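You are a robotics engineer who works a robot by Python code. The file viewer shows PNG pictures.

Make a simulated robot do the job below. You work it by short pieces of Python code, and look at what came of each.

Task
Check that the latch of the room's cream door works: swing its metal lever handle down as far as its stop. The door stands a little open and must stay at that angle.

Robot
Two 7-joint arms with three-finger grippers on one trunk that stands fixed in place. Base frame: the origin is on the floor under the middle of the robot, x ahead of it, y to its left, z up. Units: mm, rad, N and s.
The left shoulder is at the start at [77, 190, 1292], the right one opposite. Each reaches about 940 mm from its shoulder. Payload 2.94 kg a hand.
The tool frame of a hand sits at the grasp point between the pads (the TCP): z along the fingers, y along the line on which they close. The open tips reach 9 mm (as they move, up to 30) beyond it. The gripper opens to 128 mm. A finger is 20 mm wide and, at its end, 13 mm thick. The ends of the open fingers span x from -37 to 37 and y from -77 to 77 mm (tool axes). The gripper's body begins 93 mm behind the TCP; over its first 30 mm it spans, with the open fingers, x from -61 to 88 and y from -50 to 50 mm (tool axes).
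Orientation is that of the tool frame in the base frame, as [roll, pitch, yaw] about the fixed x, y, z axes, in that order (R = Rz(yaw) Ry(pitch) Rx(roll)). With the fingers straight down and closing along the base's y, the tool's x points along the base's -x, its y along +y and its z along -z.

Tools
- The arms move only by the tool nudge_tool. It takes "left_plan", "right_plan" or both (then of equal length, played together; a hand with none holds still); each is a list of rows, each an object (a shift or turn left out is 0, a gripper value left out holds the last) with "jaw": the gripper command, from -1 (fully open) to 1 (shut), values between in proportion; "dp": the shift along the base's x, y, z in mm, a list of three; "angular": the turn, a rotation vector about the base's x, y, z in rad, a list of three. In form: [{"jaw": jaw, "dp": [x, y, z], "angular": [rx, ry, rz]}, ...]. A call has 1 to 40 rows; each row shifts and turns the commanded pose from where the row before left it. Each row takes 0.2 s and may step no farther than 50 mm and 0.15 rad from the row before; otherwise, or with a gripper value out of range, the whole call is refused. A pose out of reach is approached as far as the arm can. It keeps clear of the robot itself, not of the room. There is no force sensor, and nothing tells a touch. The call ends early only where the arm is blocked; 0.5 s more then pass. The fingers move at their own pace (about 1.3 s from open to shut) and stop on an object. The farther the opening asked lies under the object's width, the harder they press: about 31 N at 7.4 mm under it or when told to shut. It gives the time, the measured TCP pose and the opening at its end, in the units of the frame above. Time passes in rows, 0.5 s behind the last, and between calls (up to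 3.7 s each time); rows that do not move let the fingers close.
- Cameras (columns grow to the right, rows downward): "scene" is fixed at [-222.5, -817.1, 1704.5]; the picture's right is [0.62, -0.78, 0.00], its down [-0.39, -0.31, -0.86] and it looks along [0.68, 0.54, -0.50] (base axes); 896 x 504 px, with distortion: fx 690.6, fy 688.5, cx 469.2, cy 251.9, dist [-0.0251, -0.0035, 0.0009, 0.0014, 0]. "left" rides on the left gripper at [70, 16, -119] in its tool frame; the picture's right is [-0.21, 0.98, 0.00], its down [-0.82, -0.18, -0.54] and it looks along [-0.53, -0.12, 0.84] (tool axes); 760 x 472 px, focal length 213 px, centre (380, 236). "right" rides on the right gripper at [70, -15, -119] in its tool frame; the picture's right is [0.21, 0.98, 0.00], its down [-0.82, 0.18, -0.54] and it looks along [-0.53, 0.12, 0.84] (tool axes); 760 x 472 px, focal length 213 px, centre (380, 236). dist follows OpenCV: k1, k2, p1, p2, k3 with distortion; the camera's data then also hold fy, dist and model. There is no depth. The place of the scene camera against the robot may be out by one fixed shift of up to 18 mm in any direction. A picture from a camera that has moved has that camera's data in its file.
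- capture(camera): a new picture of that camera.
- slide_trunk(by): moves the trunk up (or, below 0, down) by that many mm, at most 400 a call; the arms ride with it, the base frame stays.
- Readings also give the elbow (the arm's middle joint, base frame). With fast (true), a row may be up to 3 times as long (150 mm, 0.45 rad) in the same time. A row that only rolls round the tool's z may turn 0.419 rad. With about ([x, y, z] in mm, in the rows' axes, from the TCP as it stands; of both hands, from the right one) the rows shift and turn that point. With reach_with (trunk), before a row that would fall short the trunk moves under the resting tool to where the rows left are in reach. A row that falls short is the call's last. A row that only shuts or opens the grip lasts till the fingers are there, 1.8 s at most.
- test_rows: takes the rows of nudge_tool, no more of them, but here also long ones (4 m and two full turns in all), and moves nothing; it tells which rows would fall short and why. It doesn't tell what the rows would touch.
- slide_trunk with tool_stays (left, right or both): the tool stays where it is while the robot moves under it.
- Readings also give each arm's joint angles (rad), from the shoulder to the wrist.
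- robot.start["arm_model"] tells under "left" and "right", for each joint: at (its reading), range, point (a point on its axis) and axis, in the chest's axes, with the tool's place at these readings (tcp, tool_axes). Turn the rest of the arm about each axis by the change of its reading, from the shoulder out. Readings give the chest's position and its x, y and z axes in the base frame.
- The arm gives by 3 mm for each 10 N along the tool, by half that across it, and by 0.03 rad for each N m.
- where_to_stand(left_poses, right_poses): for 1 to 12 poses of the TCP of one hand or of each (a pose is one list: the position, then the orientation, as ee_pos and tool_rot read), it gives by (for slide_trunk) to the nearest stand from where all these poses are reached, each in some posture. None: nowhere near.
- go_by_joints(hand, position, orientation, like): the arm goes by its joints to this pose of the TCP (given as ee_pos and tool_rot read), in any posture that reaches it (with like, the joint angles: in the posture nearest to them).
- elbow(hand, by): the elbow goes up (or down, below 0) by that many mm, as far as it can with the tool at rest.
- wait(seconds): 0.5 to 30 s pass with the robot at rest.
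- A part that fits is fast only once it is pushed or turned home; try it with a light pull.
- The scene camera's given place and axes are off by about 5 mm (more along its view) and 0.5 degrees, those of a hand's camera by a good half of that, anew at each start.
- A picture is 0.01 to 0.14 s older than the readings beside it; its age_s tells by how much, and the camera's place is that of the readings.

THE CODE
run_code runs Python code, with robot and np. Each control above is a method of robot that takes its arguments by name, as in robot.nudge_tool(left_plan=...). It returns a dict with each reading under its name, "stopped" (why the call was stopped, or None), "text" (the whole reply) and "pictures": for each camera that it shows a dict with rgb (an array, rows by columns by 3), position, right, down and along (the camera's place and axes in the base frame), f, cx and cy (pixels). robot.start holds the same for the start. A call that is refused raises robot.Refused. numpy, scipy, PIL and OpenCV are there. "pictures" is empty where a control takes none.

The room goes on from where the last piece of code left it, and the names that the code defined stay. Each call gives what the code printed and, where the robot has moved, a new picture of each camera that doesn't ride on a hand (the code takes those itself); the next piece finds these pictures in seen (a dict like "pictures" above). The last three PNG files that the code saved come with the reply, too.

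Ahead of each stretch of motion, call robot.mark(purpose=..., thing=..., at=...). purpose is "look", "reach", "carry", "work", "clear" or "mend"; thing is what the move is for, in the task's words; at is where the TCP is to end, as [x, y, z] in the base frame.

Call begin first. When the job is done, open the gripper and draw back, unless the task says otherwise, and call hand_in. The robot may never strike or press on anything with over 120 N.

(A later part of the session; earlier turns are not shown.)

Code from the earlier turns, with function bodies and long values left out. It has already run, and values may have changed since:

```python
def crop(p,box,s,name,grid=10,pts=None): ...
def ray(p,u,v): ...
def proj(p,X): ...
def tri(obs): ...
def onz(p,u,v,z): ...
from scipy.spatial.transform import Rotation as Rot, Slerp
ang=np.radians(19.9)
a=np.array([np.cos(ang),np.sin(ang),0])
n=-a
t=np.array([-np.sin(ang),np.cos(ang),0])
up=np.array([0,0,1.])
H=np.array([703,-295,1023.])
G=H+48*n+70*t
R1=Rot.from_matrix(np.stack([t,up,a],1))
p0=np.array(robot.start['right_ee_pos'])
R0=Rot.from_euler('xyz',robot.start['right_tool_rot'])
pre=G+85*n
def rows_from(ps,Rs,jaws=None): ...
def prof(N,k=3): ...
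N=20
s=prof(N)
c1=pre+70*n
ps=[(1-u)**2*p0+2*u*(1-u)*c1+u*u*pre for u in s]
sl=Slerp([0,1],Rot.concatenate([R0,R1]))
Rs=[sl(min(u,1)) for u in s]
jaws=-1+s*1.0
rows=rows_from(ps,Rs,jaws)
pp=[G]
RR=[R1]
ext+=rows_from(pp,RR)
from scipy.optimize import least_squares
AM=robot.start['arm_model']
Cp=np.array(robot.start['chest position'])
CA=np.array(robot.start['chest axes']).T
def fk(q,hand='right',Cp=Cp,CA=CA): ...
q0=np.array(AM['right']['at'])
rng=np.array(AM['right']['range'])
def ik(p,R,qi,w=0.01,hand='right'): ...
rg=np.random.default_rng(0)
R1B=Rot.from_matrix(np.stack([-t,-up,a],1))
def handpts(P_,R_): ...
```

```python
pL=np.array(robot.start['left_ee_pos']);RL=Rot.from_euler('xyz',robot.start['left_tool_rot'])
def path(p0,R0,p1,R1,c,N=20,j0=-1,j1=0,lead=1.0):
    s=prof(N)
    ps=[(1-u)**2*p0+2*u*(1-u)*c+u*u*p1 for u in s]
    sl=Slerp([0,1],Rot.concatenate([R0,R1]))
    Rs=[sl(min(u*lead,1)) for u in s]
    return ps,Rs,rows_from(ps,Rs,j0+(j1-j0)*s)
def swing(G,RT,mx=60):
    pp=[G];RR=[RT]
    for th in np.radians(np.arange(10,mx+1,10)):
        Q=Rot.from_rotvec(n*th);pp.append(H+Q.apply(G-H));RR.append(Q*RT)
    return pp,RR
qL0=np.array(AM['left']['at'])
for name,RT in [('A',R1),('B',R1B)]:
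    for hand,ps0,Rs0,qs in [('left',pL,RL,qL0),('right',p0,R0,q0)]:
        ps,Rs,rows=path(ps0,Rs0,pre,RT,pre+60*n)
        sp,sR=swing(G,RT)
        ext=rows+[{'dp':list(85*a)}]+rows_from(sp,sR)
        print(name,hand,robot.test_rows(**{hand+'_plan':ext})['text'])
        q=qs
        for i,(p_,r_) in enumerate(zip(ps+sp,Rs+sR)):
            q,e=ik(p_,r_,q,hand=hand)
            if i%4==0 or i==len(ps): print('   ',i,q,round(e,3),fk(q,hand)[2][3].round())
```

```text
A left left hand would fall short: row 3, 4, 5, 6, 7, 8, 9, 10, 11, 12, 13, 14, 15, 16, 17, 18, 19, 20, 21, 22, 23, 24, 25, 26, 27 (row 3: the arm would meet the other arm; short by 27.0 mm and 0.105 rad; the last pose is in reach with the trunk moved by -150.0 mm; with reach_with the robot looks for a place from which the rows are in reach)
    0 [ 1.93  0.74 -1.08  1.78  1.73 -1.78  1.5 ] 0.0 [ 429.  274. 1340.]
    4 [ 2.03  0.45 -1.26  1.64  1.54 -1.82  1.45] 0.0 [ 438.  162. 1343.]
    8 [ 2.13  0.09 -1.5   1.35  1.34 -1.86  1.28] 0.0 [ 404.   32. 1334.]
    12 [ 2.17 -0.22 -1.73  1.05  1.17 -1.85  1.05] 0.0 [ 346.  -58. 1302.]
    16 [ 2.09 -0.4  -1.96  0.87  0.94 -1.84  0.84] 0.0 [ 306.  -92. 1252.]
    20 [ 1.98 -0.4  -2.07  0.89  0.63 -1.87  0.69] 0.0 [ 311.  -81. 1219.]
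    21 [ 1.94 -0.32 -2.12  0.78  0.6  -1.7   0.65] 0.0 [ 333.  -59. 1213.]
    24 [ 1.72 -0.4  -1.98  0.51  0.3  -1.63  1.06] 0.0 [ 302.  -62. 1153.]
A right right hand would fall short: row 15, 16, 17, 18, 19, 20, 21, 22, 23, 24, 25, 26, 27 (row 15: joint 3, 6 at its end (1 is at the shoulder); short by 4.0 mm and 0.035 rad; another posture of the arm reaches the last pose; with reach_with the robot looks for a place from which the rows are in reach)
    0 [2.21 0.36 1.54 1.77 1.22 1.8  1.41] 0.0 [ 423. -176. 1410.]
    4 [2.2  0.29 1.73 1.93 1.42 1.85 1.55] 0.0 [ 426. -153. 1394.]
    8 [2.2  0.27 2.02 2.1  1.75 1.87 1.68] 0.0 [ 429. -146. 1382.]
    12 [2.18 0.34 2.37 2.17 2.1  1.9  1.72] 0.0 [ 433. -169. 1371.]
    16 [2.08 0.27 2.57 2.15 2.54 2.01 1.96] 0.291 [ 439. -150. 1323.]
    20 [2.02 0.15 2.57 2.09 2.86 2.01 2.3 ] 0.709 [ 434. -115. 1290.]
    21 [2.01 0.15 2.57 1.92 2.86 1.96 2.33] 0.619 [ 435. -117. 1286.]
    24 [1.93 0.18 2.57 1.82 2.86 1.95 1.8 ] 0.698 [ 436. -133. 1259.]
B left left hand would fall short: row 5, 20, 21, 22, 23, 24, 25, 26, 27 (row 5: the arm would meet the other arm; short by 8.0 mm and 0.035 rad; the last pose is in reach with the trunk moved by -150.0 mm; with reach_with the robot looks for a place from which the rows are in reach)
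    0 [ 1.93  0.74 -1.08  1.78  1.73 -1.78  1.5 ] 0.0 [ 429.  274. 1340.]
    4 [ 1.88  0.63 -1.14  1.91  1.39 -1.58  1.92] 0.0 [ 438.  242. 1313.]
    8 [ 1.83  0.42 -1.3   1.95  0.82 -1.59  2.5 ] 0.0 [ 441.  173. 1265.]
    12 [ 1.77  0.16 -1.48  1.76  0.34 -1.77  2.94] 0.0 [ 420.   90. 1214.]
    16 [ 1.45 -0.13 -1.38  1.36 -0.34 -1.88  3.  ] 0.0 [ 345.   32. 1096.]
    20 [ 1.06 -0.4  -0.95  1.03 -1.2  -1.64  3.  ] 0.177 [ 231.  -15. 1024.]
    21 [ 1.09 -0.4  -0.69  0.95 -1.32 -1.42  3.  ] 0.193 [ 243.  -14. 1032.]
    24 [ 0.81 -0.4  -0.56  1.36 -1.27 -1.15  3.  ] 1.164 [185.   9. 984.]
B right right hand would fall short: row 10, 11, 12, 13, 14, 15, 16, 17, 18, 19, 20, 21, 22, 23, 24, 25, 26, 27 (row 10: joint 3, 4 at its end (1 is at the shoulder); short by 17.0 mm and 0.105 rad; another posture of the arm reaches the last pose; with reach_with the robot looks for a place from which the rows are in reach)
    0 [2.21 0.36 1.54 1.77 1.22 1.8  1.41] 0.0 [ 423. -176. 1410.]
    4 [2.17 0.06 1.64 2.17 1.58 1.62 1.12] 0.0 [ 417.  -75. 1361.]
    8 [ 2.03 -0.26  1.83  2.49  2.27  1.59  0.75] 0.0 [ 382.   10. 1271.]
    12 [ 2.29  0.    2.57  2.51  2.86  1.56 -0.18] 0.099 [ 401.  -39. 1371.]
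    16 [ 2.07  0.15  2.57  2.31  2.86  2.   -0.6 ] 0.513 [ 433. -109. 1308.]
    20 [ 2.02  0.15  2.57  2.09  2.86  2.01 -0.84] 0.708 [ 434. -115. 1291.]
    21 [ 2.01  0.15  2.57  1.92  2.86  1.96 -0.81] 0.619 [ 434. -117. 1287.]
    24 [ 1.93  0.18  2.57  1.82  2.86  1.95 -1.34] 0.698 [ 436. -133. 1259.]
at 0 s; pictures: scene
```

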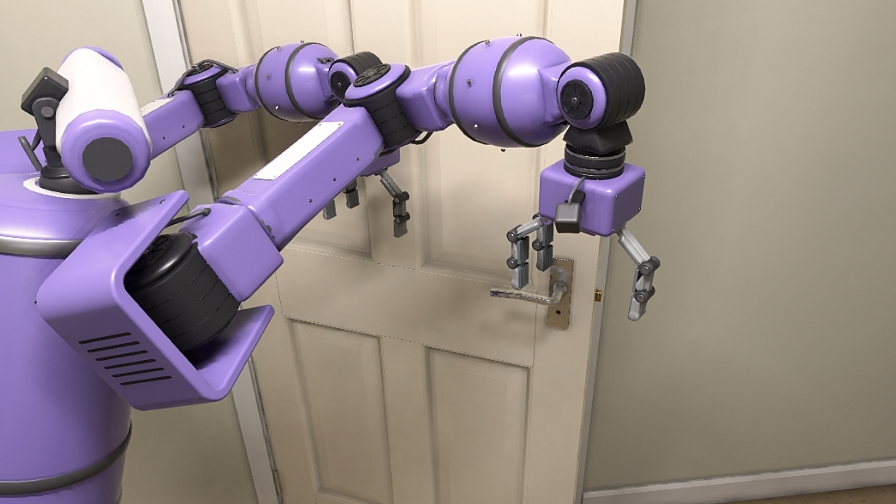

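```python
for phi in (20,30,40,50):
    RT=Rot.from_rotvec(t*np.radians(phi))*R1
    z=RT.as_matrix()[:,2]
    pr=G-85*z
    ps,Rs,rows=path(p0,R0,pr,RT,pr-60*z)
    sp,sR=swing(G,RT)
    ext=rows+[{'dp':list(85*z)}]+rows_from(sp,sR)
    print(phi,z,robot.test_rows(right_plan=ext)['text'])
    q=q0
    for i,(p_,r_) in enumerate(zip(ps+sp,Rs+sR)):
        q,e=ik(p_,r_,q)
        if i%4==0 or i>=len(ps): print('   ',i,q,round(e,3),fk(q)[2][3].round())
```

```text
20 [ 0.88  0.32 -0.34] right hand would fall short: row 17, 18, 19, 20, 21, 22, 23, 24, 25, 26, 27 (row 17: the arm would meet the other arm; short by 6.0 mm and 0.052 rad; another posture of the arm reaches the last pose; with reach_with the robot looks for a place from which the rows are in reach)
    0 [2.21 0.36 1.54 1.77 1.22 1.8  1.41] 0.0 [ 423. -176. 1410.]
    4 [2.2  0.26 1.68 1.92 1.39 1.85 1.6 ] 0.0 [ 425. -142. 1392.]
    8 [2.21 0.17 1.9  2.08 1.68 1.86 1.83] 0.0 [ 423. -110. 1379.]
    12 [2.23 0.15 2.16 2.2  2.01 1.83 1.98] 0.0 [ 421.  -98. 1375.]
    16 [2.24 0.19 2.45 2.25 2.37 1.81 2.07] 0.0 [ 423. -108. 1376.]
    20 [2.16 0.12 2.57 2.26 2.73 1.9  2.26] 0.0 [ 425.  -90. 1335.]
    21 [ 2.12 -0.    2.57  2.05  2.86  1.68  2.4 ] 0.002 [ 415.  -53. 1309.]
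    22 [ 2.12 -0.    2.57  2.04  2.86  1.64  2.24] 0.158 [ 415.  -54. 1308.]
    23 [2.11 0.01 2.57 2.03 2.86 1.61 2.08] 0.32 [ 417.  -57. 1306.]
    24 [2.1  0.02 2.57 2.   2.86 1.58 1.91] 0.484 [ 419.  -64. 1304.]
    25 [2.08 0.05 2.57 1.98 2.86 1.57 1.74] 0.645 [ 423.  -74. 1301.]
    26 [2.06 0.08 2.57 1.95 2.86 1.57 1.56] 0.799 [ 427.  -87. 1298.]
    27 [2.04 0.12 2.57 1.92 2.86 1.58 1.38] 0.942 [ 431. -103. 1293.]
30 [ 0.81  0.29 -0.5 ] right hand would fall short: row 18, 19, 20, 21, 22, 23, 24, 25, 26, 27 (row 18: the arm would meet the other arm; short by 6.0 mm and 0.07 rad; another posture of the arm reaches the last pose; with reach_with the robot looks for a place from which the rows are in reach)
    0 [2.21 0.36 1.54 1.77 1.22 1.8  1.41] 0.0 [ 423. -176. 1410.]
    4 [2.2  0.24 1.66 1.9  1.37 1.85 1.63] 0.0 [ 425. -136. 1391.]
    8 [2.21 0.12 1.84 2.05 1.64 1.85 1.91] 0.0 [ 420.  -95. 1375.]
    12 [2.23 0.06 2.06 2.17 1.95 1.81 2.13] 0.0 [ 413.  -69. 1369.]
    16 [2.25 0.04 2.3  2.25 2.29 1.75 2.27] 0.0 [ 410.  -59. 1369.]
    20 [2.27 0.07 2.49 2.27 2.55 1.71 2.34] 0.0 [ 411.  -63. 1372.]
    21 [2.22 0.02 2.57 2.05 2.66 1.5  2.42] 0.0 [ 410.  -51. 1348.]
    22 [ 2.19 -0.06  2.56  2.08  2.79  1.46  2.29] 0.0 [ 402.  -27. 1328.]
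    23 [ 2.18 -0.1   2.57  2.07  2.86  1.4   2.15] 0.115 [ 398.  -18. 1318.]
    24 [ 2.18 -0.08  2.57  2.05  2.86  1.35  2.  ] 0.344 [ 401.  -23. 1319.]
    25 [ 2.17 -0.06  2.57  2.03  2.86  1.32  1.84] 0.578 [ 405.  -31. 1320.]
    26 [ 2.16 -0.02  2.57  2.    2.86  1.31  1.67] 0.81 [ 411.  -45. 1320.]
    27 [2.14 0.03 2.57 1.97 2.86 1.33 1.48] 1.033 [ 418.  -64. 1319.]
40 [ 0.72  0.26 -0.64] right hand would fall short: row 21, 22, 23, 24, 25, 26, 27 (row 21: the arm would meet the other arm; short by 78.0 mm and 0.0 rad; another posture of the arm reaches the last pose; with reach_with the robot looks for a place from which the rows are in reach)
    0 [2.21 0.36 1.54 1.77 1.22 1.8  1.41] 0.0 [ 423. -176. 1410.]
    4 [2.2  0.23 1.64 1.89 1.36 1.85 1.67] 0.0 [ 425. -130. 1389.]
    8 [2.2  0.08 1.79 2.01 1.6  1.85 1.99] 0.0 [ 417.  -81. 1370.]
    12 [ 2.22 -0.02  1.96  2.12  1.88  1.79  2.27] 0.0 [ 406.  -46. 1359.]
    16 [ 2.24 -0.08  2.15  2.2   2.18  1.7   2.47] 0.0 [ 397.  -24. 1355.]
    20 [ 2.26 -0.09  2.3   2.24  2.41  1.63  2.59] 0.0 [ 393.  -16. 1355.]
    21 [ 2.19 -0.13  2.37  2.03  2.53  1.45  2.67] 0.0 [ 394.  -11. 1322.]
    22 [ 2.16 -0.23  2.37  2.07  2.66  1.36  2.56] 0.0 [ 379.   15. 1300.]
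    23 [ 2.11 -0.32  2.35  2.09  2.81  1.26  2.45] 0.0 [ 362.   37. 1274.]
    24 [ 2.23 -0.2   2.57  2.07  2.86  1.11  2.1 ] 0.147 [ 376.   18. 1323.]
    25 [ 2.08 -0.4   2.31  2.05  2.86  1.04  2.26] 0.416 [ 345.   55. 1256.]
    26 [ 2.07 -0.4   2.29  2.01  2.86  0.95  2.16] 0.683 [ 346.   53. 1252.]
    27 [ 2.03 -0.4   2.25  1.96  2.86  0.88  2.07] 0.956 [ 347.   50. 1243.]
50 [ 0.6   0.22 -0.77] right hand would fall short: row 21, 22, 23, 24, 25, 26, 27 (row 21: the arm would meet the other arm; short by 42.0 mm and 0.0 rad; another posture of the arm reaches the last pose; with reach_with the robot looks for a place from which the rows are in reach)
    0 [2.21 0.36 1.54 1.77 1.22 1.8  1.41] 0.0 [ 423. -176. 1410.]
    4 [2.19 0.21 1.62 1.87 1.35 1.85 1.7 ] 0.0 [ 424. -124. 1386.]
    8 [2.19 0.05 1.74 1.96 1.57 1.85 2.07] 0.0 [ 415.  -70. 1364.]
    12 [ 2.2  -0.07  1.87  2.04  1.81  1.78  2.4 ] 0.0 [ 401.  -30. 1349.]
    16 [ 2.22 -0.16  2.01  2.11  2.05  1.68  2.66] 0.0 [ 388.   -3. 1339.]
    20 [ 2.23 -0.19  2.12  2.16  2.23  1.59  2.82] 0.0 [ 380.   10. 1334.]
    21 [ 2.13 -0.22  2.19  1.98  2.36  1.43  2.89] 0.0 [ 383.    9. 1297.]
    22 [ 2.1  -0.33  2.18  2.03  2.47  1.31  2.81] 0.0 [ 363.   36. 1274.]
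    23 [ 2.1  -0.4   2.22  2.05  2.58  1.14  2.68] 0.0 [ 345.   56. 1265.]
    24 [ 2.17 -0.4   2.39  2.06  2.74  0.95  2.42] 0.0 [ 340.   63. 1281.]
    25 [ 2.18 -0.4   2.45  2.03  2.86  0.81  2.21] 0.146 [ 339.   65. 1283.]
    26 [ 2.16 -0.4   2.42  1.97  2.86  0.71  2.13] 0.459 [ 341.   62. 1276.]
    27 [ 2.11 -0.4   2.36  1.91  2.86  0.62  2.07] 0.771 [ 344.   58. 1263.]
at 0 s; pictures: scene
```

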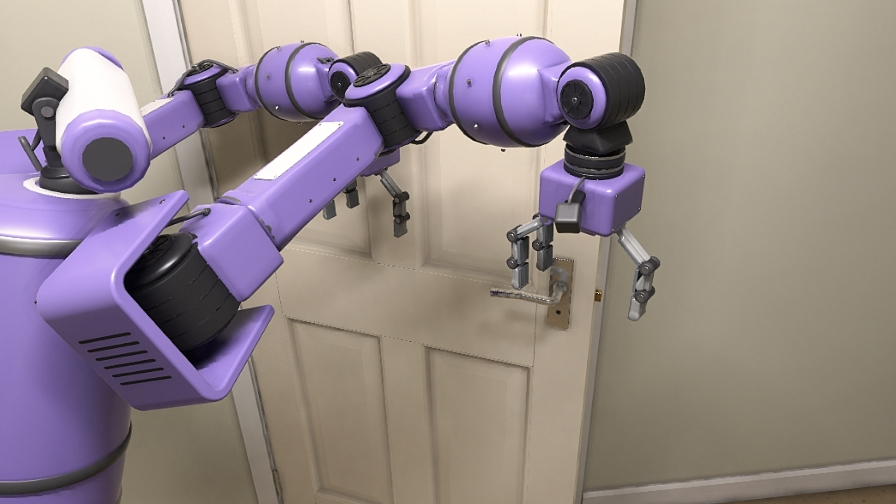

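```python
import time
m=AM['right'];PT=np.array(m['point']);AX=np.array(m['axis']);AX/=np.linalg.norm(AX,axis=1)[:,None]
TC=np.array(m['tcp']);TA=Rot.from_matrix(np.array(m['tool_axes']).T).as_matrix()
Ks=[np.array([[0,-x[2],x[1]],[x[2],0,-x[0]],[-x[1],x[0],0]]) for x in AX]
def fkb(q):
    B=len(q);R=np.tile(CA,(B,1,1));T=np.tile(Cp,(B,1));pts=[];axs=[]
    for i in range(7):
        pts.append(R@PT[i]+T);axs.append(R@AX[i])
        d=(q[:,i]-q0[i])[:,None,None]
        Q=np.eye(3)+np.sin(d)*Ks[i]+(1-np.cos(d))*(Ks[i]@Ks[i])
        T=T+np.einsum('bij,bj->bi',R,PT[i]-Q@PT[i]);R=R@Q
    P_=R@TC+T;pts=np.stack(pts,1);axs=np.stack(axs,1)
    J=np.concatenate([np.cross(axs,P_[:,None]-pts)/300,axs],2).transpose(0,2,1)
    return P_,R@TA,pts,J
def cart(x,u):
    B=len(x)
    c1=p0+(pre-p0)/3+x[:,0:3]*100;c2=p0+2*(pre-p0)/3+x[:,3:6]*100
    p=(1-u)**3*p0+3*u*(1-u)**2*c1+3*u*u*(1-u)*c2+u**3*pre
    b=3*u*(1-u)**2*x[:,6:9]+3*u*u*(1-u)*x[:,9:12]
    return p,Rot.from_rotvec(b*0.5)*sl(min(u,1))
def sim(x,N=30,verbose=False):
    B=len(x);q=np.tile(q0,(B,1));cost=np.zeros(B);pen=np.zeros(B);pp_=None
    tg=[cart(x,u) for u in np.linspace(0,1,N+1)]
    sp,sR=swing(G,R1)
    tg+=[(np.tile(p_,(B,1)),Rot.from_quat(np.tile(r_.as_quat(),(B,1)))) for p_,r_ in zip(sp,sR)]
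    for i,(p,R) in enumerate(tg):
        for it in range(2):
            P_,R_,pts,J=fkb(q)
            e=np.concatenate([(p-P_)/300,(R*Rot.from_matrix(R_).inv()).as_rotvec()],1)
            dq=np.einsum('bji,bj->bi',J,np.linalg.solve(J@J.transpose(0,2,1)+1e-4*np.eye(6),e[...,None])[...,0])
            q=q+np.clip(dq,-.4,.4)
        pen+=(np.maximum(0,np.maximum(rng[:,0]+.12-q,q-rng[:,1]+.12))**2).sum(1)*30+(e**2).sum(1)*100
        el=pts[:,3]
        pen+=np.maximum(0,(el[:,1]+170)/100)**2*1.0
        if i<=N:
            pen+=np.maximum(0,(115-(p-H)@n)/50)**2
            if i: cost+=np.linalg.norm(p-tg[i-1][0],axis=1)/300+(R*tg[i-1][1].inv()).magnitude()*.7
        if verbose and (i%3==0 or i>N): print(i,p[0].round(),R[0].as_matrix()[:,2],q[0],el[0].round())
    return cost+pen,cost,pen
sl=Slerp([0,1],Rot.concatenate([R0,R1]))
t0=time.time();best=[]
for seed in range(3):
    rg=np.random.default_rng(seed);mu=np.zeros(12);C=np.eye(12)*(2.0+seed)**2
    for g in range(35):
        X=rg.multivariate_normal(mu,C,300);f,c,pn=sim(X)
        E=X[np.argsort(f)[:40]];D=E-mu;C=0.5*C+0.5*D.T@D/len(D);mu=E.mean(0)
        if time.time()-t0>50:break
    best.append(mu);print(seed,mu,sim(mu[None]),time.time()-t0)
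    if time.time()-t0>40:break
```

```text
0 [-0.87  0.39  0.7   1.84 -3.24  0.34  0.14 -0.1  -1.73 -2.61  3.41  1.14] (array([60.48]), array([3.25]), array([57.24])) 18.920758724212646
1 [-0.87  0.38  0.69  1.84 -3.23  0.34  0.13 -0.07 -1.72 -2.61  3.41  1.15] (array([60.48]), array([3.24]), array([57.24])) 37.908562660217285
2 [-0.68  0.17  0.43  1.92 -3.47  0.59  0.06 -0.23 -1.65 -2.68  3.42  0.88] (array([60.51]), array([3.28]), array([57.23])) 50.6597204208374
at 0 s; pictures: none, as the robot has not moved
```

```python
sim(best[0][None],verbose=True)
# joint-space route optimisation: least TCP travel with elbow dropping under
from scipy.optimize import minimize
def route(qg,M=24):
    u=np.linspace(0,1,M+1)[:,None]
    def Q(x):
        x=x.reshape(3,7)
        return q0+(qg-q0)*u+sum(np.sin((k+1)*np.pi*u)*x[k] for k in range(3))
    def f(x):
        q=Q(x);P_,R_,pts,J=fkb(q)
        r=Rot.from_matrix(R_)
        return np.r_[(np.diff(P_,axis=0)/200).ravel(),(r[1:]*r[:-1].inv()).as_rotvec().ravel(),0.4*np.diff(q,axis=0).ravel(),
          3*np.maximum(0,np.maximum(rng[:,0]+.12-q,q-rng[:,1]+.12)).ravel(),np.maximum(0,(pts[:,3,1]+175)/50)]
    x=least_squares(f,np.zeros(21)).x
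    return Q(x)
qg,_=ik(pre,R1,np.array([0.1,0.6,0.15,2.09,1.3,-0.3,0.7]))
Qr=route(qg);P_,R_,pts,J=fkb(Qr)
for i in range(0,25,2):print(i,Qr[i],P_[i].round(),R_[i][:,2],pts[i,3].round())
print(robot.test_rows(right_plan=rows_from(P_,Rot.from_matrix(R_)))['text'])
```

```text
0 [ 400. -502. 1257.] [ 0. -0. -1.] [2.21 0.36 1.54 1.77 1.22 1.8  1.41] [ 423. -176. 1410.]
3 [ 400. -478. 1252.] [ 0.09  0.09 -0.99] [2.22 0.36 1.55 1.84 1.27 1.87 1.65] [ 422. -174. 1413.]
6 [ 415. -472. 1241.] [ 0.12  0.1  -0.99] [2.2  0.34 1.57 1.85 1.33 1.89 1.86] [ 426. -170. 1402.]
9 [ 443. -477. 1224.] [ 0.1   0.08 -0.99] [2.15 0.32 1.59 1.78 1.39 1.87 2.04] [ 431. -168. 1383.]
12 [ 477. -487. 1204.] [ 0.06  0.05 -1.  ] [2.1  0.32 1.61 1.67 1.44 1.84 2.19] [ 435. -172. 1362.]
15 [ 514. -495. 1179.] [ 0.03  0.03 -1.  ] [2.05 0.33 1.65 1.55 1.49 1.8  2.31] [ 438. -179. 1345.]
18 [ 547. -494. 1152.] [ 0.06  0.05 -1.  ] [2.02 0.33 1.7  1.46 1.56 1.77 2.4 ] [ 440. -186. 1332.]
21 [ 573. -478. 1122.] [ 0.16  0.12 -0.98] [2.01 0.32 1.78 1.48 1.68 1.73 2.43] [ 440. -183. 1327.]
24 [ 586. -441. 1090.] [ 0.38  0.25 -0.89] [2.04 0.29 1.94 1.65 1.89 1.72 2.37] [ 440. -168. 1329.]
27 [ 581. -375. 1057.] [ 0.69  0.39 -0.61] [2.08 0.28 2.24 1.93 2.26 1.8  2.2 ] [ 438. -156. 1335.]
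30 [ 554. -274. 1023.] [0.94 0.34 0.  ] [1.99 0.38 2.87 2.09 2.79 2.16 1.95] [ 442. -188. 1302.]
31 [ 634. -246. 1023.] [0.94 0.34 0.  ] [2.07 0.34 2.92 1.93 2.84 1.91 1.99] [ 439. -163. 1329.]
32 [ 634. -247. 1011.] [ 0.94  0.34 -0.  ] [2.03 0.29 2.89 1.9  2.9  1.92 1.86] [ 440. -155. 1299.]
33 [ 635. -249.  999.] [0.94 0.34 0.  ] [1.98 0.25 2.86 1.87 2.96 1.93 1.73] [ 439. -146. 1280.]
34 [ 637. -254.  988.] [ 0.94  0.34 -0.  ] [1.94 0.21 2.82 1.83 3.01 1.93 1.61] [ 437. -138. 1261.]
35 [ 640. -261.  978.] [0.94 0.34 0.  ] [1.9  0.18 2.78 1.79 3.06 1.93 1.49] [ 434. -133. 1243.]
36 [ 643. -269.  969.] [ 0.94  0.34 -0.  ] [1.86 0.16 2.73 1.76 3.11 1.92 1.36] [ 431. -130. 1225.]
37 [ 646. -278.  962.] [ 0.94  0.34 -0.  ] [1.81 0.13 2.68 1.72 3.16 1.91 1.24] [ 427. -129. 1209.]
0 [2.21 0.36 1.54 1.77 1.22 1.8  1.41] [ 401. -501. 1258.] [ 0. -0. -1.] [ 423. -176. 1410.]
2 [1.91 0.28 1.3  1.76 1.33 1.86 1.29] [ 407. -517. 1249.] [-0.17 -0.23 -0.96] [ 442. -175. 1300.]
4 [1.63 0.21 1.05 1.77 1.42 1.89 1.19] [ 423. -516. 1231.] [-0.31 -0.46 -0.83] [ 429. -175. 1193.]
6 [1.36 0.14 0.8  1.79 1.47 1.86 1.12] [ 442. -504. 1208.] [-0.38 -0.69 -0.62] [ 390. -175. 1099.]
8 [1.11 0.08 0.57 1.84 1.49 1.76 1.08] [ 459. -485. 1187.] [-0.33 -0.88 -0.35] [ 332. -175. 1023.]
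10 [0.87 0.04 0.36 1.9  1.48 1.59 1.07] [ 475. -461. 1170.] [-0.17 -0.98 -0.07] [ 264. -177.  967.]
12 [0.65 0.02 0.22 1.96 1.45 1.36 1.05] [ 489. -434. 1154.] [ 0.06 -0.98  0.18] [ 190. -185.  930.]
14 [0.44 0.03 0.13 2.01 1.41 1.1  1.03] [ 501. -408. 1136.] [ 0.32 -0.88  0.35] [ 118. -199.  911.]
16 [0.27 0.07 0.1  2.05 1.37 0.81 1.  ] [ 512. -385. 1115.] [ 0.56 -0.69  0.45] [  56. -221.  907.]
18 [0.15 0.14 0.11 2.07 1.33 0.52 0.96] [ 525. -360. 1091.] [ 0.77 -0.45  0.44] [  11. -251.  913.]
20 [0.08 0.24 0.14 2.08 1.31 0.23 0.93] [ 539. -330. 1068.] [ 0.92 -0.17  0.36] [ -11. -289.  924.]
22 [ 0.07  0.36  0.17  2.09  1.28 -0.07  0.9 ] [ 551. -298. 1046.] [0.97 0.11 0.21] [ -13. -333.  938.]
24 [ 0.08  0.5   0.19  2.09  1.26 -0.36  0.89] [ 554. -274. 1023.] [0.94 0.34 0.  ] [   0. -377.  957.]
right hand would fall short: row 8, 9, 10, 11, 12, 13, 14, 15, 16, 17, 18, 19, 20, 21, 22, 23, 24 (row 8: the arm would meet the other arm; short by 7.0 mm and 0.087 rad; another posture of the arm reaches the last pose; with reach_with the robot looks for a place from which the rows are in reach)
at 0 s; pictures: scene
```

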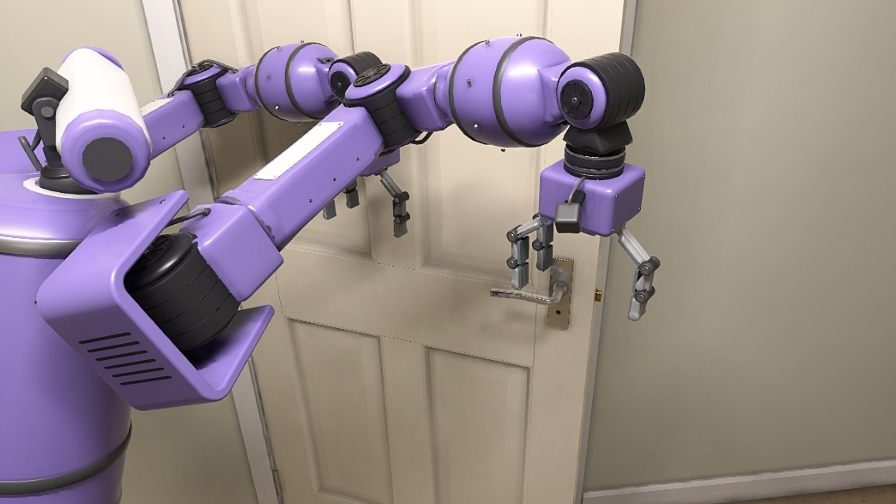

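```python
uu=np.linspace(0,1,21)[:,None]
def follow(q,tg):
    out=[]
    for p,R in tg:
        for it in range(3):
            P_,R_,pts,J=fkb(q[None]);J=J[0]
            e=np.r_[(p-P_[0])/300,(R*Rot.from_matrix(R_[0]).inv()).as_rotvec()]
            q=q+np.clip(J.T@np.linalg.solve(J@J.T+1e-4*np.eye(6),e),-.4,.4)
        out.append(q)
    return np.array(out)
def evalq(q1):
    Qs=q0+(q1-q0)*uu;P_,R_,pts,J=fkb(Qs);p1=P_[-1]
    d=p1-p0;k=np.clip((P_-p0)@d/(d@d),0,1);off=np.linalg.norm(P_-p0-k[:,None]*d,axis=1).max()
    r=Rot.from_matrix(R_)
    door=min(((handpts(P_[i],r[i])-H)@n).min() for i in range(21))
    ps,Rs,_=path(p1,r[-1],pre,R1,(p1+pre+60*n)/2,N=8)
    sp,sR=swing(G,R1)
    qq=follow(q1,list(zip(ps+sp,Rs+sR)))
    mar=np.minimum(qq-rng[:,0],rng[:,1]-qq).min()
    el=fkb(qq)[2][:,3]
    Lp=np.linalg.norm(np.diff(P_,axis=0),axis=1).sum()+np.linalg.norm(p1-pre)
    Lr=(r[1:]*r[:-1].inv()).magnitude().sum()+(r[-1]*R1.inv()).magnitude()
    return dict(off=round(off),door=round(door),mar=round(mar,2),ely=round(el[:,1].max()),ely0=round(pts[:,3,1].max()),L=round(Lp),Lr=round(Lr,2),p1=p1.round(),z=R_[-1][:,2],q1=q1,qG=qq[9],zmin=round(P_[:,2].min()-min(p1[2],p0[2])))
res=[]
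for dn in (130,180):
  for dt in (0,-80,-160):
    for yaw in (0,-20,-40):
      for tilt in (0,-20,20):
        RT=Rot.from_rotvec([0,0,np.radians(yaw)])*Rot.from_rotvec(t*np.radians(tilt))*R1
        pt=G+dn*n+dt*t+np.array([0,0,-dt*.4])
        for qi in ([0.1,0.5,0.2,2.09,1.3,0,0.9],[0.2,0.15,0.4,2.1,1.26,-0.4,0.9],[0.1,0.9,0,2.1,1.5,0.2,0.9]):
            q1=follow(np.array(qi),[(pt,RT)]*4)[-1]
            if (q1<rng[:,0]).any() or (q1>rng[:,1]).any():continue
            e=evalq(q1);e['par']=(dn,dt,yaw,tilt);res.append(e)
ok=[e for e in res if e['off']<195 and e['door']>70 and e['mar']>.15]
ok.sort(key=lambda e:e['L']/300+e['Lr']*.5)
print(len(res),len(ok))
for e in ok[:14]:print(e)
```

```text
143 19
{'off': 168, 'door': 98, 'mar': np.float64(0.23), 'ely': -150, 'ely0': -150, 'L': 810, 'Lr': np.float64(4.54), 'p1': array([ 512., -290., 1023.]), 'z': array([ 0.94, -0.  ,  0.34]), 'q1': array([ 0.09, -0.17,  0.42,  2.05,  1.99, -0.45, -0.35]), 'qG': array([ 0.31,  0.49,  0.11,  1.92,  1.05, -0.36,  1.04]), 'zmin': 0, 'par': (130, 0, -20, -20)}
{'off': 184, 'door': 115, 'mar': np.float64(0.28), 'ely': -170, 'ely0': -170, 'L': 822, 'Lr': np.float64(4.52), 'p1': array([ 539., -365., 1055.]), 'z': array([ 0.94, -0.  ,  0.34]), 'q1': array([ 0.28, -0.12,  0.69,  2.01,  1.71, -0.6 ,  0.01]), 'qG': array([ 0.41,  0.1 ,  0.43,  1.93,  1.11, -0.75,  0.66]), 'zmin': 0, 'par': (130, -80, -20, -20)}
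{'off': 149, 'door': 114, 'mar': np.float64(0.35), 'ely': -184, 'ely0': -176, 'L': 801, 'Lr': np.float64(4.7), 'p1': array([ 512., -290., 1023.]), 'z': array([ 0.88, -0.32,  0.34]), 'q1': array([ 0.03, -0.05,  0.08,  2.05,  0.9 ,  0.31,  0.59]), 'qG': array([ 0.32,  0.38,  0.19,  1.93,  1.11, -0.46,  0.9 ]), 'zmin': 0, 'par': (130, 0, -40, -20)}
{'off': 152, 'door': 113, 'mar': np.float64(0.35), 'ely': -206, 'ely0': -176, 'L': 809, 'Lr': np.float64(4.69), 'p1': array([ 512., -290., 1023.]), 'z': array([ 0.88, -0.32,  0.34]), 'q1': array([0.03, 0.02, 0.04, 2.05, 1.04, 0.37, 0.47]), 'qG': array([ 0.35,  0.25,  0.29,  1.93,  1.13, -0.59,  0.78]), 'zmin': 0, 'par': (130, 0, -40, -20)}
{'off': 191, 'door': 158, 'mar': np.float64(0.32), 'ely': -187, 'ely0': -176, 'L': 837, 'Lr': np.float64(4.52), 'p1': array([ 492., -382., 1055.]), 'z': array([ 0.94, -0.  ,  0.34]), 'q1': array([ 0.15, -0.08,  0.68,  2.07,  1.84, -0.59, -0.01]), 'qG': array([ 0.37,  0.2 ,  0.33,  1.93,  1.13, -0.64,  0.74]), 'zmin': 0, 'par': (180, -80, -20, -20)}
{'off': 170, 'door': 136, 'mar': np.float64(0.23), 'ely': -149, 'ely0': -149, 'L': 839, 'Lr': np.float64(4.54), 'p1': array([ 465., -307., 1023.]), 'z': array([ 0.94, -0.  ,  0.34]), 'q1': array([-0.03, -0.18,  0.45,  2.12,  2.06, -0.51, -0.36]), 'qG': array([ 0.4 ,  1.07, -0.41,  1.93,  2.14,  0.31,  0.4 ]), 'zmin': 0, 'par': (180, 0, -20, -20)}
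{'off': 167, 'door': 121, 'mar': np.float64(0.37), 'ely': -210, 'ely0': -176, 'L': 828, 'Lr': np.float64(4.68), 'p1': array([ 539., -365., 1055.]), 'z': array([ 0.88, -0.32,  0.34]), 'q1': array([0.15, 0.01, 0.3 , 2.05, 1.09, 0.13, 0.51]), 'qG': array([ 0.34,  0.28,  0.27,  1.93,  1.12, -0.56,  0.81]), 'zmin': 0, 'par': (130, -80, -40, -20)}
{'off': 160, 'door': 110, 'mar': np.float64(0.35), 'ely': -248, 'ely0': -176, 'L': 833, 'Lr': np.float64(4.69), 'p1': array([ 512., -290., 1023.]), 'z': array([ 0.88, -0.32,  0.34]), 'q1': array([ 0.03,  0.14, -0.05,  2.05,  1.23,  0.49,  0.34]), 'qG': array([ 0.35,  0.96, -0.29,  1.93,  2.34,  0.21,  0.12]), 'zmin': 0, 'par': (130, 0, -40, -20)}
{'off': 167, 'door': 121, 'mar': np.float64(0.37), 'ely': -199, 'ely0': -176, 'L': 836, 'Lr': np.float64(4.7), 'p1': array([ 539., -365., 1055.]), 'z': array([ 0.88, -0.32,  0.34]), 'q1': array([ 0.16, -0.02,  0.33,  2.05,  0.9 ,  0.1 ,  0.68]), 'qG': array([ 0.31,  0.43,  0.15,  1.92,  1.09, -0.41,  0.96]), 'zmin': 0, 'par': (130, -80, -40, -20)}
{'off': 161, 'door': 156, 'mar': np.float64(0.32), 'ely': -213, 'ely0': -176, 'L': 847, 'Lr': np.float64(4.72), 'p1': array([ 465., -307., 1023.]), 'z': array([ 0.88, -0.32,  0.34]), 'q1': array([-0.1 ,  0.03,  0.04,  2.13,  0.94,  0.37,  0.61]), 'qG': array([ 0.32,  0.39,  0.18,  1.93,  1.11, -0.46,  0.91]), 'zmin': 0, 'par': (180, 0, -40, -20)}
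{'off': 179, 'door': 119, 'mar': np.float64(0.38), 'ely': -273, 'ely0': -176, 'L': 858, 'Lr': np.float64(4.68), 'p1': array([ 539., -365., 1055.]), 'z': array([ 0.88, -0.32,  0.34]), 'q1': array([0.11, 0.2 , 0.16, 2.05, 1.45, 0.32, 0.24]), 'qG': array([ 0.34,  0.94, -0.27,  1.93,  2.42,  0.2 ,  0.02]), 'zmin': 0, 'par': (130, -80, -40, -20)}
{'off': 180, 'door': 167, 'mar': np.float64(0.34), 'ely': -242, 'ely0': -176, 'L': 857, 'Lr': np.float64(4.7), 'p1': array([ 492., -382., 1055.]), 'z': array([ 0.88, -0.32,  0.34]), 'q1': array([0.  , 0.1 , 0.26, 2.13, 1.17, 0.2 , 0.53]), 'qG': array([ 0.34,  0.31,  0.25,  1.93,  1.12, -0.53,  0.83]), 'zmin': 0, 'par': (180, -80, -40, -20)}
{'off': 178, 'door': 167, 'mar': np.float64(0.34), 'ely': -225, 'ely0': -176, 'L': 856, 'Lr': np.float64(4.72), 'p1': array([ 492., -382., 1055.]), 'z': array([ 0.88, -0.32,  0.34]), 'q1': array([0.02, 0.05, 0.3 , 2.13, 1.  , 0.15, 0.68]), 'qG': array([ 0.31,  0.43,  0.15,  1.92,  1.09, -0.42,  0.96]), 'zmin': 0, 'par': (180, -80, -40, -20)}
{'off': 166, 'door': 154, 'mar': np.float64(0.31), 'ely': -241, 'ely0': -176, 'L': 863, 'Lr': np.float64(4.71), 'p1': array([ 465., -307., 1023.]), 'z': array([ 0.88, -0.32,  0.34]), 'q1': array([-0.1 ,  0.13, -0.02,  2.13,  1.11,  0.46,  0.48]), 'qG': array([ 0.35,  0.25,  0.29,  1.93,  1.13, -0.59,  0.78]), 'zmin': 0, 'par': (180, 0, -40, -20)}
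at 0 s; pictures: none, as the robot has not moved
```

```python
Lh=np.array([[x,y,z] for x in (448,485,522) for y,z in((-128,1166),(-146,1225))]+[[x,-101,z] for x in(397,470,546) for z in (1268,1310,1350)],float)
def lclear(q1):
    pts=fkb(q0+(q1-q0)*uu)[2]
    seg=np.concatenate([pts[:,2]*(1-k)+pts[:,3]*k for k in(.6,.8,1)]+[pts[:,3]*(1-k)+pts[:,5]*k for k in(.15,.3)])
    return np.linalg.norm(seg[:,None]-Lh[None],axis=2).min()
res=[]
for dn in (200,240):
  for dt in (-80,-160,-220):
   for dz in (30,90):
    for yaw in (-30,-45,-60):
      for tilt in (0,-15,-30):
        RT=Rot.from_rotvec([0,0,np.radians(yaw)])*Rot.from_rotvec(t*np.radians(tilt))*R1
        pt=G+dn*n+dt*t+np.array([0,0,dz])
        for qi in ([0.1,0.5,0.2,2.09,1.3,0.2,0.9],[0.1,0.3,0.2,2.1,1.26,0.2,0.9]):
            q1=follow(np.array(qi),[(pt,RT)]*4)[-1]
            if (q1<rng[:,0]).any() or (q1>rng[:,1]).any():continue
            e=evalq(q1);e['par']=(dn,dt,dz,yaw,tilt);e['lc']=round(lclear(q1));e['pt']=pt;e['RT']=RT;res.append(e)
ok=[e for e in res if e['off']<190 and e['door']>120 and e['mar']>.15]
ok.sort(key=lambda e:e['L']/300+e['Lr']*.5-e['lc']/40)
print(len(res),len(ok))
for e in ok[:14]:print({k:v for k,v in e.items() if k not in('pt','RT')})
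```

```text
195 42
{'off': 181, 'door': 178, 'mar': np.float64(0.37), 'ely': -296, 'ely0': -176, 'L': 868, 'Lr': np.float64(4.75), 'p1': array([ 473., -389., 1053.]), 'z': array([ 0.78, -0.37,  0.5 ]), 'q1': array([-0.02,  0.26,  0.11,  2.02,  1.  ,  0.61,  0.71]), 'qG': array([ 0.31,  0.42,  0.15,  1.92,  1.09, -0.42,  0.96]), 'zmin': 0, 'par': (200, -80, 30, -45, -30), 'lc': 71}
{'off': 143, 'door': 173, 'mar': np.float64(0.34), 'ely': -224, 'ely0': -176, 'L': 752, 'Lr': np.float64(4.83), 'p1': array([ 473., -389., 1053.]), 'z': array([ 0.66, -0.56,  0.5 ]), 'q1': array([0.07, 0.07, 0.13, 1.99, 1.01, 0.69, 0.44]), 'qG': array([ 0.36,  0.21,  0.32,  1.93,  1.13, -0.63,  0.75]), 'zmin': 0, 'par': (200, -80, 30, -60, -30), 'lc': 57}
{'off': 180, 'door': 179, 'mar': np.float64(0.37), 'ely': -287, 'ely0': -176, 'L': 862, 'Lr': np.float64(4.75), 'p1': array([ 473., -389., 1053.]), 'z': array([ 0.78, -0.37,  0.5 ]), 'q1': array([-0.02,  0.23,  0.13,  2.02,  0.96,  0.58,  0.74]), 'qG': array([ 0.31,  0.45,  0.13,  1.92,  1.08, -0.39,  1.  ]), 'zmin': 0, 'par': (200, -80, 30, -45, -30), 'lc': 69}
{'off': 189, 'door': 212, 'mar': np.float64(0.36), 'ely': -307, 'ely0': -176, 'L': 890, 'Lr': np.float64(4.77), 'p1': array([ 436., -402., 1053.]), 'z': array([ 0.78, -0.37,  0.5 ]), 'q1': array([-0.13,  0.29,  0.11,  2.07,  0.99,  0.64,  0.77]), 'qG': array([ 0.31,  0.44,  0.14,  1.92,  1.08, -0.4 ,  0.98]), 'zmin': 0, 'par': (240, -80, 30, -45, -30), 'lc': 73}
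{'off': 169, 'door': 212, 'mar': np.float64(0.37), 'ely': -270, 'ely0': -176, 'L': 828, 'Lr': np.float64(4.84), 'p1': array([ 463., -478., 1053.]), 'z': array([ 0.66, -0.56,  0.5 ]), 'q1': array([0.06, 0.17, 0.3 , 1.94, 1.04, 0.61, 0.6 ]), 'qG': array([ 0.33,  0.36,  0.21,  1.93,  1.11, -0.48,  0.88]), 'zmin': 0, 'par': (240, -160, 30, -60, -30), 'lc': 66}
{'off': 185, 'door': 214, 'mar': np.float64(0.4), 'ely': -308, 'ely0': -176, 'L': 895, 'Lr': np.float64(4.85), 'p1': array([ 483., -534., 1053.]), 'z': array([ 0.66, -0.56,  0.5 ]), 'q1': array([0.11, 0.28, 0.38, 1.82, 1.08, 0.59, 0.68]), 'qG': array([ 0.32,  0.41,  0.16,  1.92,  1.09, -0.43,  0.95]), 'zmin': 0, 'par': (240, -220, 30, -60, -30), 'lc': 74}
{'off': 188, 'door': 213, 'mar': np.float64(0.36), 'ely': -298, 'ely0': -176, 'L': 885, 'Lr': np.float64(4.77), 'p1': array([ 436., -402., 1053.]), 'z': array([ 0.78, -0.37,  0.5 ]), 'q1': array([-0.13,  0.26,  0.13,  2.07,  0.96,  0.62,  0.8 ]), 'qG': array([ 0.31,  0.47,  0.12,  1.92,  1.07, -0.38,  1.01]), 'zmin': 0, 'par': (240, -80, 30, -45, -30), 'lc': 71}
{'off': 150, 'door': 206, 'mar': np.float64(0.33), 'ely': -226, 'ely0': -176, 'L': 767, 'Lr': np.float64(4.84), 'p1': array([ 436., -402., 1053.]), 'z': array([ 0.66, -0.56,  0.5 ]), 'q1': array([-0.03,  0.06,  0.16,  2.06,  0.98,  0.68,  0.52]), 'qG': array([ 0.34,  0.28,  0.27,  1.93,  1.12, -0.56,  0.81]), 'zmin': 0, 'par': (240, -80, 30, -60, -30), 'lc': 56}
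{'off': 166, 'door': 213, 'mar': np.float64(0.37), 'ely': -256, 'ely0': -176, 'L': 820, 'Lr': np.float64(4.84), 'p1': array([ 463., -478., 1053.]), 'z': array([ 0.66, -0.56,  0.5 ]), 'q1': array([0.07, 0.13, 0.34, 1.94, 0.98, 0.57, 0.65]), 'qG': array([ 0.32,  0.42,  0.16,  1.92,  1.09, -0.43,  0.95]), 'zmin': 0, 'par': (240, -160, 30, -60, -30), 'lc': 63}
{'off': 161, 'door': 178, 'mar': np.float64(0.39), 'ely': -261, 'ely0': -176, 'L': 815, 'Lr': np.float64(4.83), 'p1': array([ 500., -464., 1053.]), 'z': array([ 0.66, -0.56,  0.5 ]), 'q1': array([0.16, 0.15, 0.3 , 1.87, 1.03, 0.6 , 0.56]), 'qG': array([ 0.33,  0.32,  0.23,  1.93,  1.12, -0.52,  0.85]), 'zmin': 0, 'par': (200, -160, 30, -60, -30), 'lc': 62}
{'off': 158, 'door': 219, 'mar': np.float64(0.24), 'ely': -201, 'ely0': -176, 'L': 757, 'Lr': np.float64(4.82), 'p1': array([ 436., -402., 1113.]), 'z': array([ 0.66, -0.56,  0.5 ]), 'q1': array([0.  , 0.01, 0.22, 2.22, 1.15, 0.53, 0.29]), 'qG': array([ 0.37,  0.19,  0.34,  1.93,  1.13, -0.65,  0.74]), 'zmin': 0, 'par': (240, -80, 90, -60, -30), 'lc': 54}
{'off': 177, 'door': 224, 'mar': np.float64(0.31), 'ely': -225, 'ely0': -176, 'L': 810, 'Lr': np.float64(4.82), 'p1': array([ 463., -478., 1113.]), 'z': array([ 0.66, -0.56,  0.5 ]), 'q1': array([0.1 , 0.12, 0.39, 2.1 , 1.23, 0.44, 0.37]), 'qG': array([ 0.37,  0.2 ,  0.33,  1.93,  1.13, -0.64,  0.74]), 'zmin': 0, 'par': (240, -160, 90, -60, -30), 'lc': 61}
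{'off': 183, 'door': 214, 'mar': np.float64(0.4), 'ely': -299, 'ely0': -176, 'L': 889, 'Lr': np.float64(4.85), 'p1': array([ 483., -534., 1053.]), 'z': array([ 0.66, -0.56,  0.5 ]), 'q1': array([0.13, 0.25, 0.4 , 1.82, 1.02, 0.56, 0.72]), 'qG': array([ 0.31,  0.45,  0.13,  1.92,  1.08, -0.39,  0.99]), 'zmin': 0, 'par': (240, -220, 30, -60, -30), 'lc': 71}
{'off': 138, 'door': 175, 'mar': np.float64(0.34), 'ely': -197, 'ely0': -176, 'L': 735, 'Lr': np.float64(4.83), 'p1': array([ 473., -389., 1053.]), 'z': array([ 0.66, -0.56,  0.5 ]), 'q1': array([ 0.08, -0.02,  0.2 ,  1.99,  0.88,  0.62,  0.53]), 'qG': array([ 0.33,  0.34,  0.22,  1.93,  1.12, -0.51,  0.86]), 'zmin': 0, 'par': (200, -80, 30, -60, -30), 'lc': 50}
at 0 s; pictures: none, as the robot has not moved
```

```python
e=[e for e in ok if e['par']==(240,-80,30,-45,-30)][0]
print(e['pt'],e['q1'])
robot.mark(purpose='reach',thing='metal lever handle of the cream door',at=[float(x) for x in G])
try:
    r=robot.go_by_joints(hand='right',position=[float(x) for x in e['pt']],orientation=[float(x) for x in e['RT'].as_euler('xyz')],like=[float(x) for x in e['q1']])
    print(r['text'])
except robot.Refused as ex:
    print('refused',ex)
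```

```text
[ 435.6  -402.43 1053.  ] [-0.13  0.29  0.11  2.07  0.99  0.64  0.77]
refused it found no way there; nothing moved
at 0 s; pictures: scene
```

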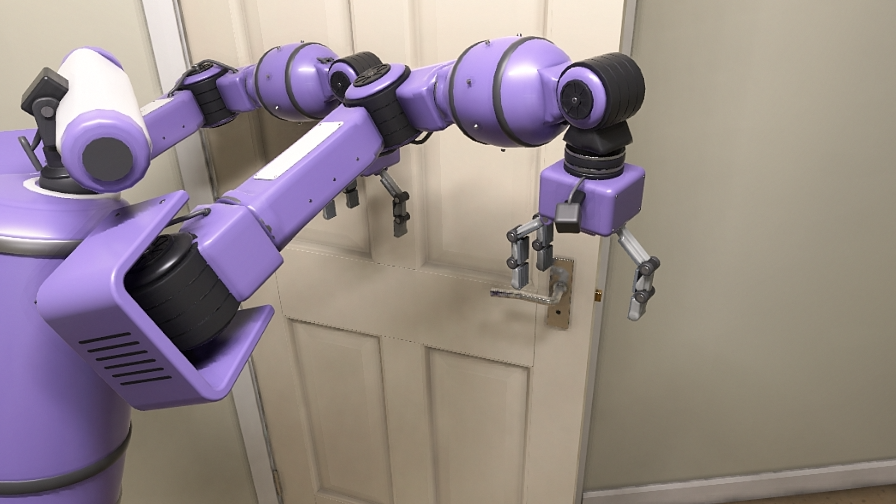

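```python
def cost(q1,lcmin=105):
    if (q1<rng[:,0]+.1).any() or (q1>rng[:,1]-.1).any():return 1e3,None
    e=evalq(q1);e['lc']=round(lclear(q1))
    dd=(e['p1']-H)@n
    c=e['L']/300+e['Lr']*.5+max(0,e['off']-175)/10+max(0,lcmin-e['lc'])/5+max(0,130-e['door'])/10+max(0,.25-e['mar'])*20+max(0,e['ely']+220)/30+max(0,240-dd)/20+max(0,-e['zmin']-30)/10
    return c,e
t0=time.time();rg=np.random.default_rng(1)
mu=np.array([0.3,0.6,0.3,1.8,1.1,0.7,0.8]);C=np.eye(7)*.3**2
allr=[]
while time.time()-t0<45:
    X=rg.multivariate_normal(mu,C,80);rr=[cost(x) for x in X];f=np.array([r[0] for r in rr]);allr+=[r for r in rr if r[1]]
    E=X[np.argsort(f)[:14]];D=E-mu;C=.6*C+.4*D.T@D/len(D);mu=E.mean(0)
allr.sort(key=lambda r:r[0])
for c,e in allr[:5]:print(round(c,2),e)
```

```text
7.61 {'off': 47, 'door': 252, 'mar': np.float64(0.27), 'ely': -322, 'ely0': -176, 'L': 709, 'Lr': np.float64(4.5), 'p1': array([ 444., -677., 1281.]), 'z': array([-0.6 , -0.78, -0.19]), 'q1': array([1.23, 0.61, 0.66, 1.3 , 1.55, 1.74, 1.47]), 'qG': array([ 0.31,  0.49,  0.11,  1.92,  1.05, -0.36,  1.04]), 'zmin': 1, 'lc': 90}
7.65 {'off': 65, 'door': 236, 'mar': np.float64(0.27), 'ely': -337, 'ely0': -176, 'L': 714, 'Lr': np.float64(4.54), 'p1': array([ 454., -647., 1311.]), 'z': array([-0.65, -0.76,  0.05]), 'q1': array([1.18, 0.61, 0.55, 1.26, 1.4 , 1.74, 1.48]), 'qG': array([ 0.31,  0.49,  0.11,  1.92,  1.05, -0.36,  1.04]), 'zmin': 1, 'lc': 90}
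7.67 {'off': 69, 'door': 170, 'mar': np.float64(0.28), 'ely': -310, 'ely0': -176, 'L': 731, 'Lr': np.float64(4.46), 'p1': array([ 530., -671., 1260.]), 'z': array([-0.39, -0.85, -0.36]), 'q1': array([1.34, 0.6 , 0.62, 1.17, 1.78, 1.72, 1.43]), 'qG': array([ 0.41,  1.08, -0.43,  1.93,  2.12,  0.32,  0.43]), 'zmin': 1, 'lc': 90}
7.67 {'off': 65, 'door': 201, 'mar': np.float64(0.26), 'ely': -305, 'ely0': -176, 'L': 726, 'Lr': np.float64(4.5), 'p1': array([ 503., -686., 1235.]), 'z': array([-0.58, -0.78, -0.23]), 'q1': array([1.32, 0.62, 0.67, 0.99, 1.57, 1.74, 1.4 ]), 'qG': array([ 0.38,  1.04, -0.38,  1.93,  2.18,  0.28,  0.34]), 'zmin': 0, 'lc': 90}
7.67 {'off': 57, 'door': 177, 'mar': np.float64(0.32), 'ely': -286, 'ely0': -176, 'L': 734, 'Lr': np.float64(4.45), 'p1': array([ 525., -663., 1307.]), 'z': array([-0.27, -0.86, -0.44]), 'q1': array([1.42, 0.58, 0.68, 1.31, 1.8 , 1.69, 1.06]), 'qG': array([ 0.4 ,  1.07, -0.42,  1.93,  2.13,  0.31,  0.41]), 'zmin': 1, 'lc': 90}
at 0 s; pictures: none, as the robot has not moved
```

```python
t0=time.time();rg=np.random.default_rng(2)
mu=np.array([1.0,0.6,0.5,1.6,1.4,1.5,1.3]);C=np.eye(7)*.25**2
allr=[]
def cost2(x):
    c,e=cost(x,89)
    if e: c+=max(0,x[0]-1.0)*2+0.1*np.linalg.norm(x-q0)
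    return c,e
while time.time()-t0<40:
    X=rg.multivariate_normal(mu,C,80);rr=[cost2(x) for x in X];f=np.array([r[0] for r in rr]);allr+=[r for r in rr if r[1]]
    E=X[np.argsort(f)[:14]];D=E-mu;C=.6*C+.4*D.T@D/len(D);mu=E.mean(0)
allr.sort(key=lambda r:r[0])
for c,e in allr[:4]:print(round(c,2),e)
q1=allr[0][1]['q1'];p1,Ra,_=fk(q1)
ps,Rs,rows=path(p1,Ra,pre,R1,pre+90*n,N=22)
qq=follow(q1,list(zip(ps,Rs)));el=fkb(qq)[2][:,3]
for i in range(0,23,2):print(ps[i].round(),Rs[i].as_matrix()[:,2],qq[i],el[i].round(),round(((handpts(ps[i],Rs[i])-H)@n).min()))
print(max(np.linalg.norm(r['dp']) for r in rows),max(np.linalg.norm(r['angular']) for r in rows))
```

```text
4.76 {'off': 83, 'door': 257, 'mar': np.float64(0.27), 'ely': -355, 'ely0': -176, 'L': 695, 'Lr': np.float64(4.53), 'p1': array([ 430., -616., 1285.]), 'z': array([-0.53, -0.84,  0.13]), 'q1': array([0.94, 0.58, 0.43, 1.59, 1.54, 1.74, 1.04]), 'qG': array([ 0.42,  1.1 , -0.45,  1.93,  2.1 ,  0.34,  0.46]), 'zmin': 1, 'lc': 89}
4.77 {'off': 83, 'door': 260, 'mar': np.float64(0.27), 'ely': -361, 'ely0': -176, 'L': 690, 'Lr': np.float64(4.58), 'p1': array([ 429., -636., 1253.]), 'z': array([-0.6 , -0.76,  0.26]), 'q1': array([0.9 , 0.58, 0.45, 1.41, 1.41, 1.74, 1.6 ]), 'qG': array([ 0.43,  1.12, -0.47,  1.93,  2.09,  0.36,  0.49]), 'zmin': 0, 'lc': 89}
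4.77 {'off': 65, 'door': 280, 'mar': np.float64(0.29), 'ely': -327, 'ely0': -176, 'L': 693, 'Lr': np.float64(4.59), 'p1': array([ 412., -650., 1263.]), 'z': array([-0.68, -0.68,  0.26]), 'q1': array([0.96, 0.58, 0.56, 1.33, 1.3 , 1.72, 1.29]), 'qG': array([ 0.31,  0.43,  0.15,  1.92,  1.09, -0.41,  0.97]), 'zmin': 1, 'lc': 89}
4.78 {'off': 97, 'door': 243, 'mar': np.float64(0.28), 'ely': -359, 'ely0': -176, 'L': 695, 'Lr': np.float64(4.57), 'p1': array([ 451., -618., 1265.]), 'z': array([-0.58, -0.74,  0.35]), 'q1': array([0.93, 0.58, 0.4 , 1.36, 1.35, 1.73, 1.44]), 'qG': array([ 0.4 ,  1.08, -0.42,  1.93,  2.13,  0.32,  0.42]), 'zmin': 1, 'lc': 89}
[ 430. -616. 1285.] [-0.53 -0.84  0.13] [0.94 0.58 0.43 1.59 1.54 1.74 1.04] [ 300. -357. 1043.] 257
[ 434. -586. 1260.] [-0.45 -0.86  0.23] [0.83 0.52 0.36 1.68 1.51 1.71 1.04] [ 269. -347. 1010.] 249
[ 443. -529. 1212.] [-0.26 -0.88  0.4 ] [0.64 0.45 0.2  1.79 1.44 1.65 1.05] [ 205. -334.  965.] 213
[ 453. -478. 1170.] [-0.05 -0.84  0.54] [0.48 0.42 0.05 1.84 1.38 1.58 1.07] [ 146. -333.  943.] 185
[ 463. -433. 1134.] [ 0.18 -0.75  0.63] [ 0.35  0.44 -0.09  1.86  1.31  1.49  1.08] [  99. -342.  938.] 166
[ 475. -393. 1102.] [ 0.4  -0.63  0.67] [ 0.26  0.49 -0.2   1.87  1.28  1.39  1.07] [  64. -360.  944.] 155
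[ 487. -359. 1076.] [ 0.6  -0.46  0.66] [ 0.19  0.57 -0.29  1.89  1.27  1.26  1.05] [  39. -385.  958.] 143
[ 500. -330. 1055.] [ 0.76 -0.28  0.58] [ 0.13  0.67 -0.34  1.93  1.29  1.1   1.  ] [  25. -415.  979.] 130
[ 515. -307. 1039.] [ 0.88 -0.09  0.46] [ 0.1   0.79 -0.36  1.99  1.37  0.91  0.95] [  19. -449. 1007.] 123
[ 530. -290. 1029.] [0.95 0.1  0.3 ] [ 0.08  0.92 -0.34  2.04  1.5   0.7   0.87] [  25. -482. 1043.] 121
[ 546. -278. 1024.] [0.96 0.27 0.1 ] [ 0.09  1.08 -0.3   2.08  1.73  0.47  0.75] [  42. -514. 1088.] 122
[ 554. -274. 1023.] [ 0.94  0.34 -0.  ] [ 0.12  1.18 -0.31  2.09  1.88  0.38  0.68] [  58. -531. 1119.] 124
38.059646308996136 0.13268470377390854
at 0 s; pictures: none, as the robot has not moved
```

```python
robot.mark(purpose='reach',thing='metal lever handle of the cream door',at=[float(x) for x in G])
try:
    r=robot.go_by_joints(hand='right',position=[float(x) for x in p1],orientation=[float(x) for x in Ra.as_euler('xyz')],like=[float(x) for x in q1])
    print(r['text'])
    pc=np.array(r['right_ee_pos']);Rc=Rot.from_euler('xyz',r['right_tool_rot'])
    ps,Rs,rows=path(pc,Rc,pre,R1,pre+90*n,N=22,j0=-1,j1=0.0)
    sp,sR=swing(G,R1)
    print(robot.test_rows(right_plan=rows+[{'dp':list(85*a)}]+rows_from(sp,sR))['text'])
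except robot.Refused as ex:
    print('refused',ex)
```

```text
refused it found no way there; nothing moved
at 0 s; pictures: scene
```

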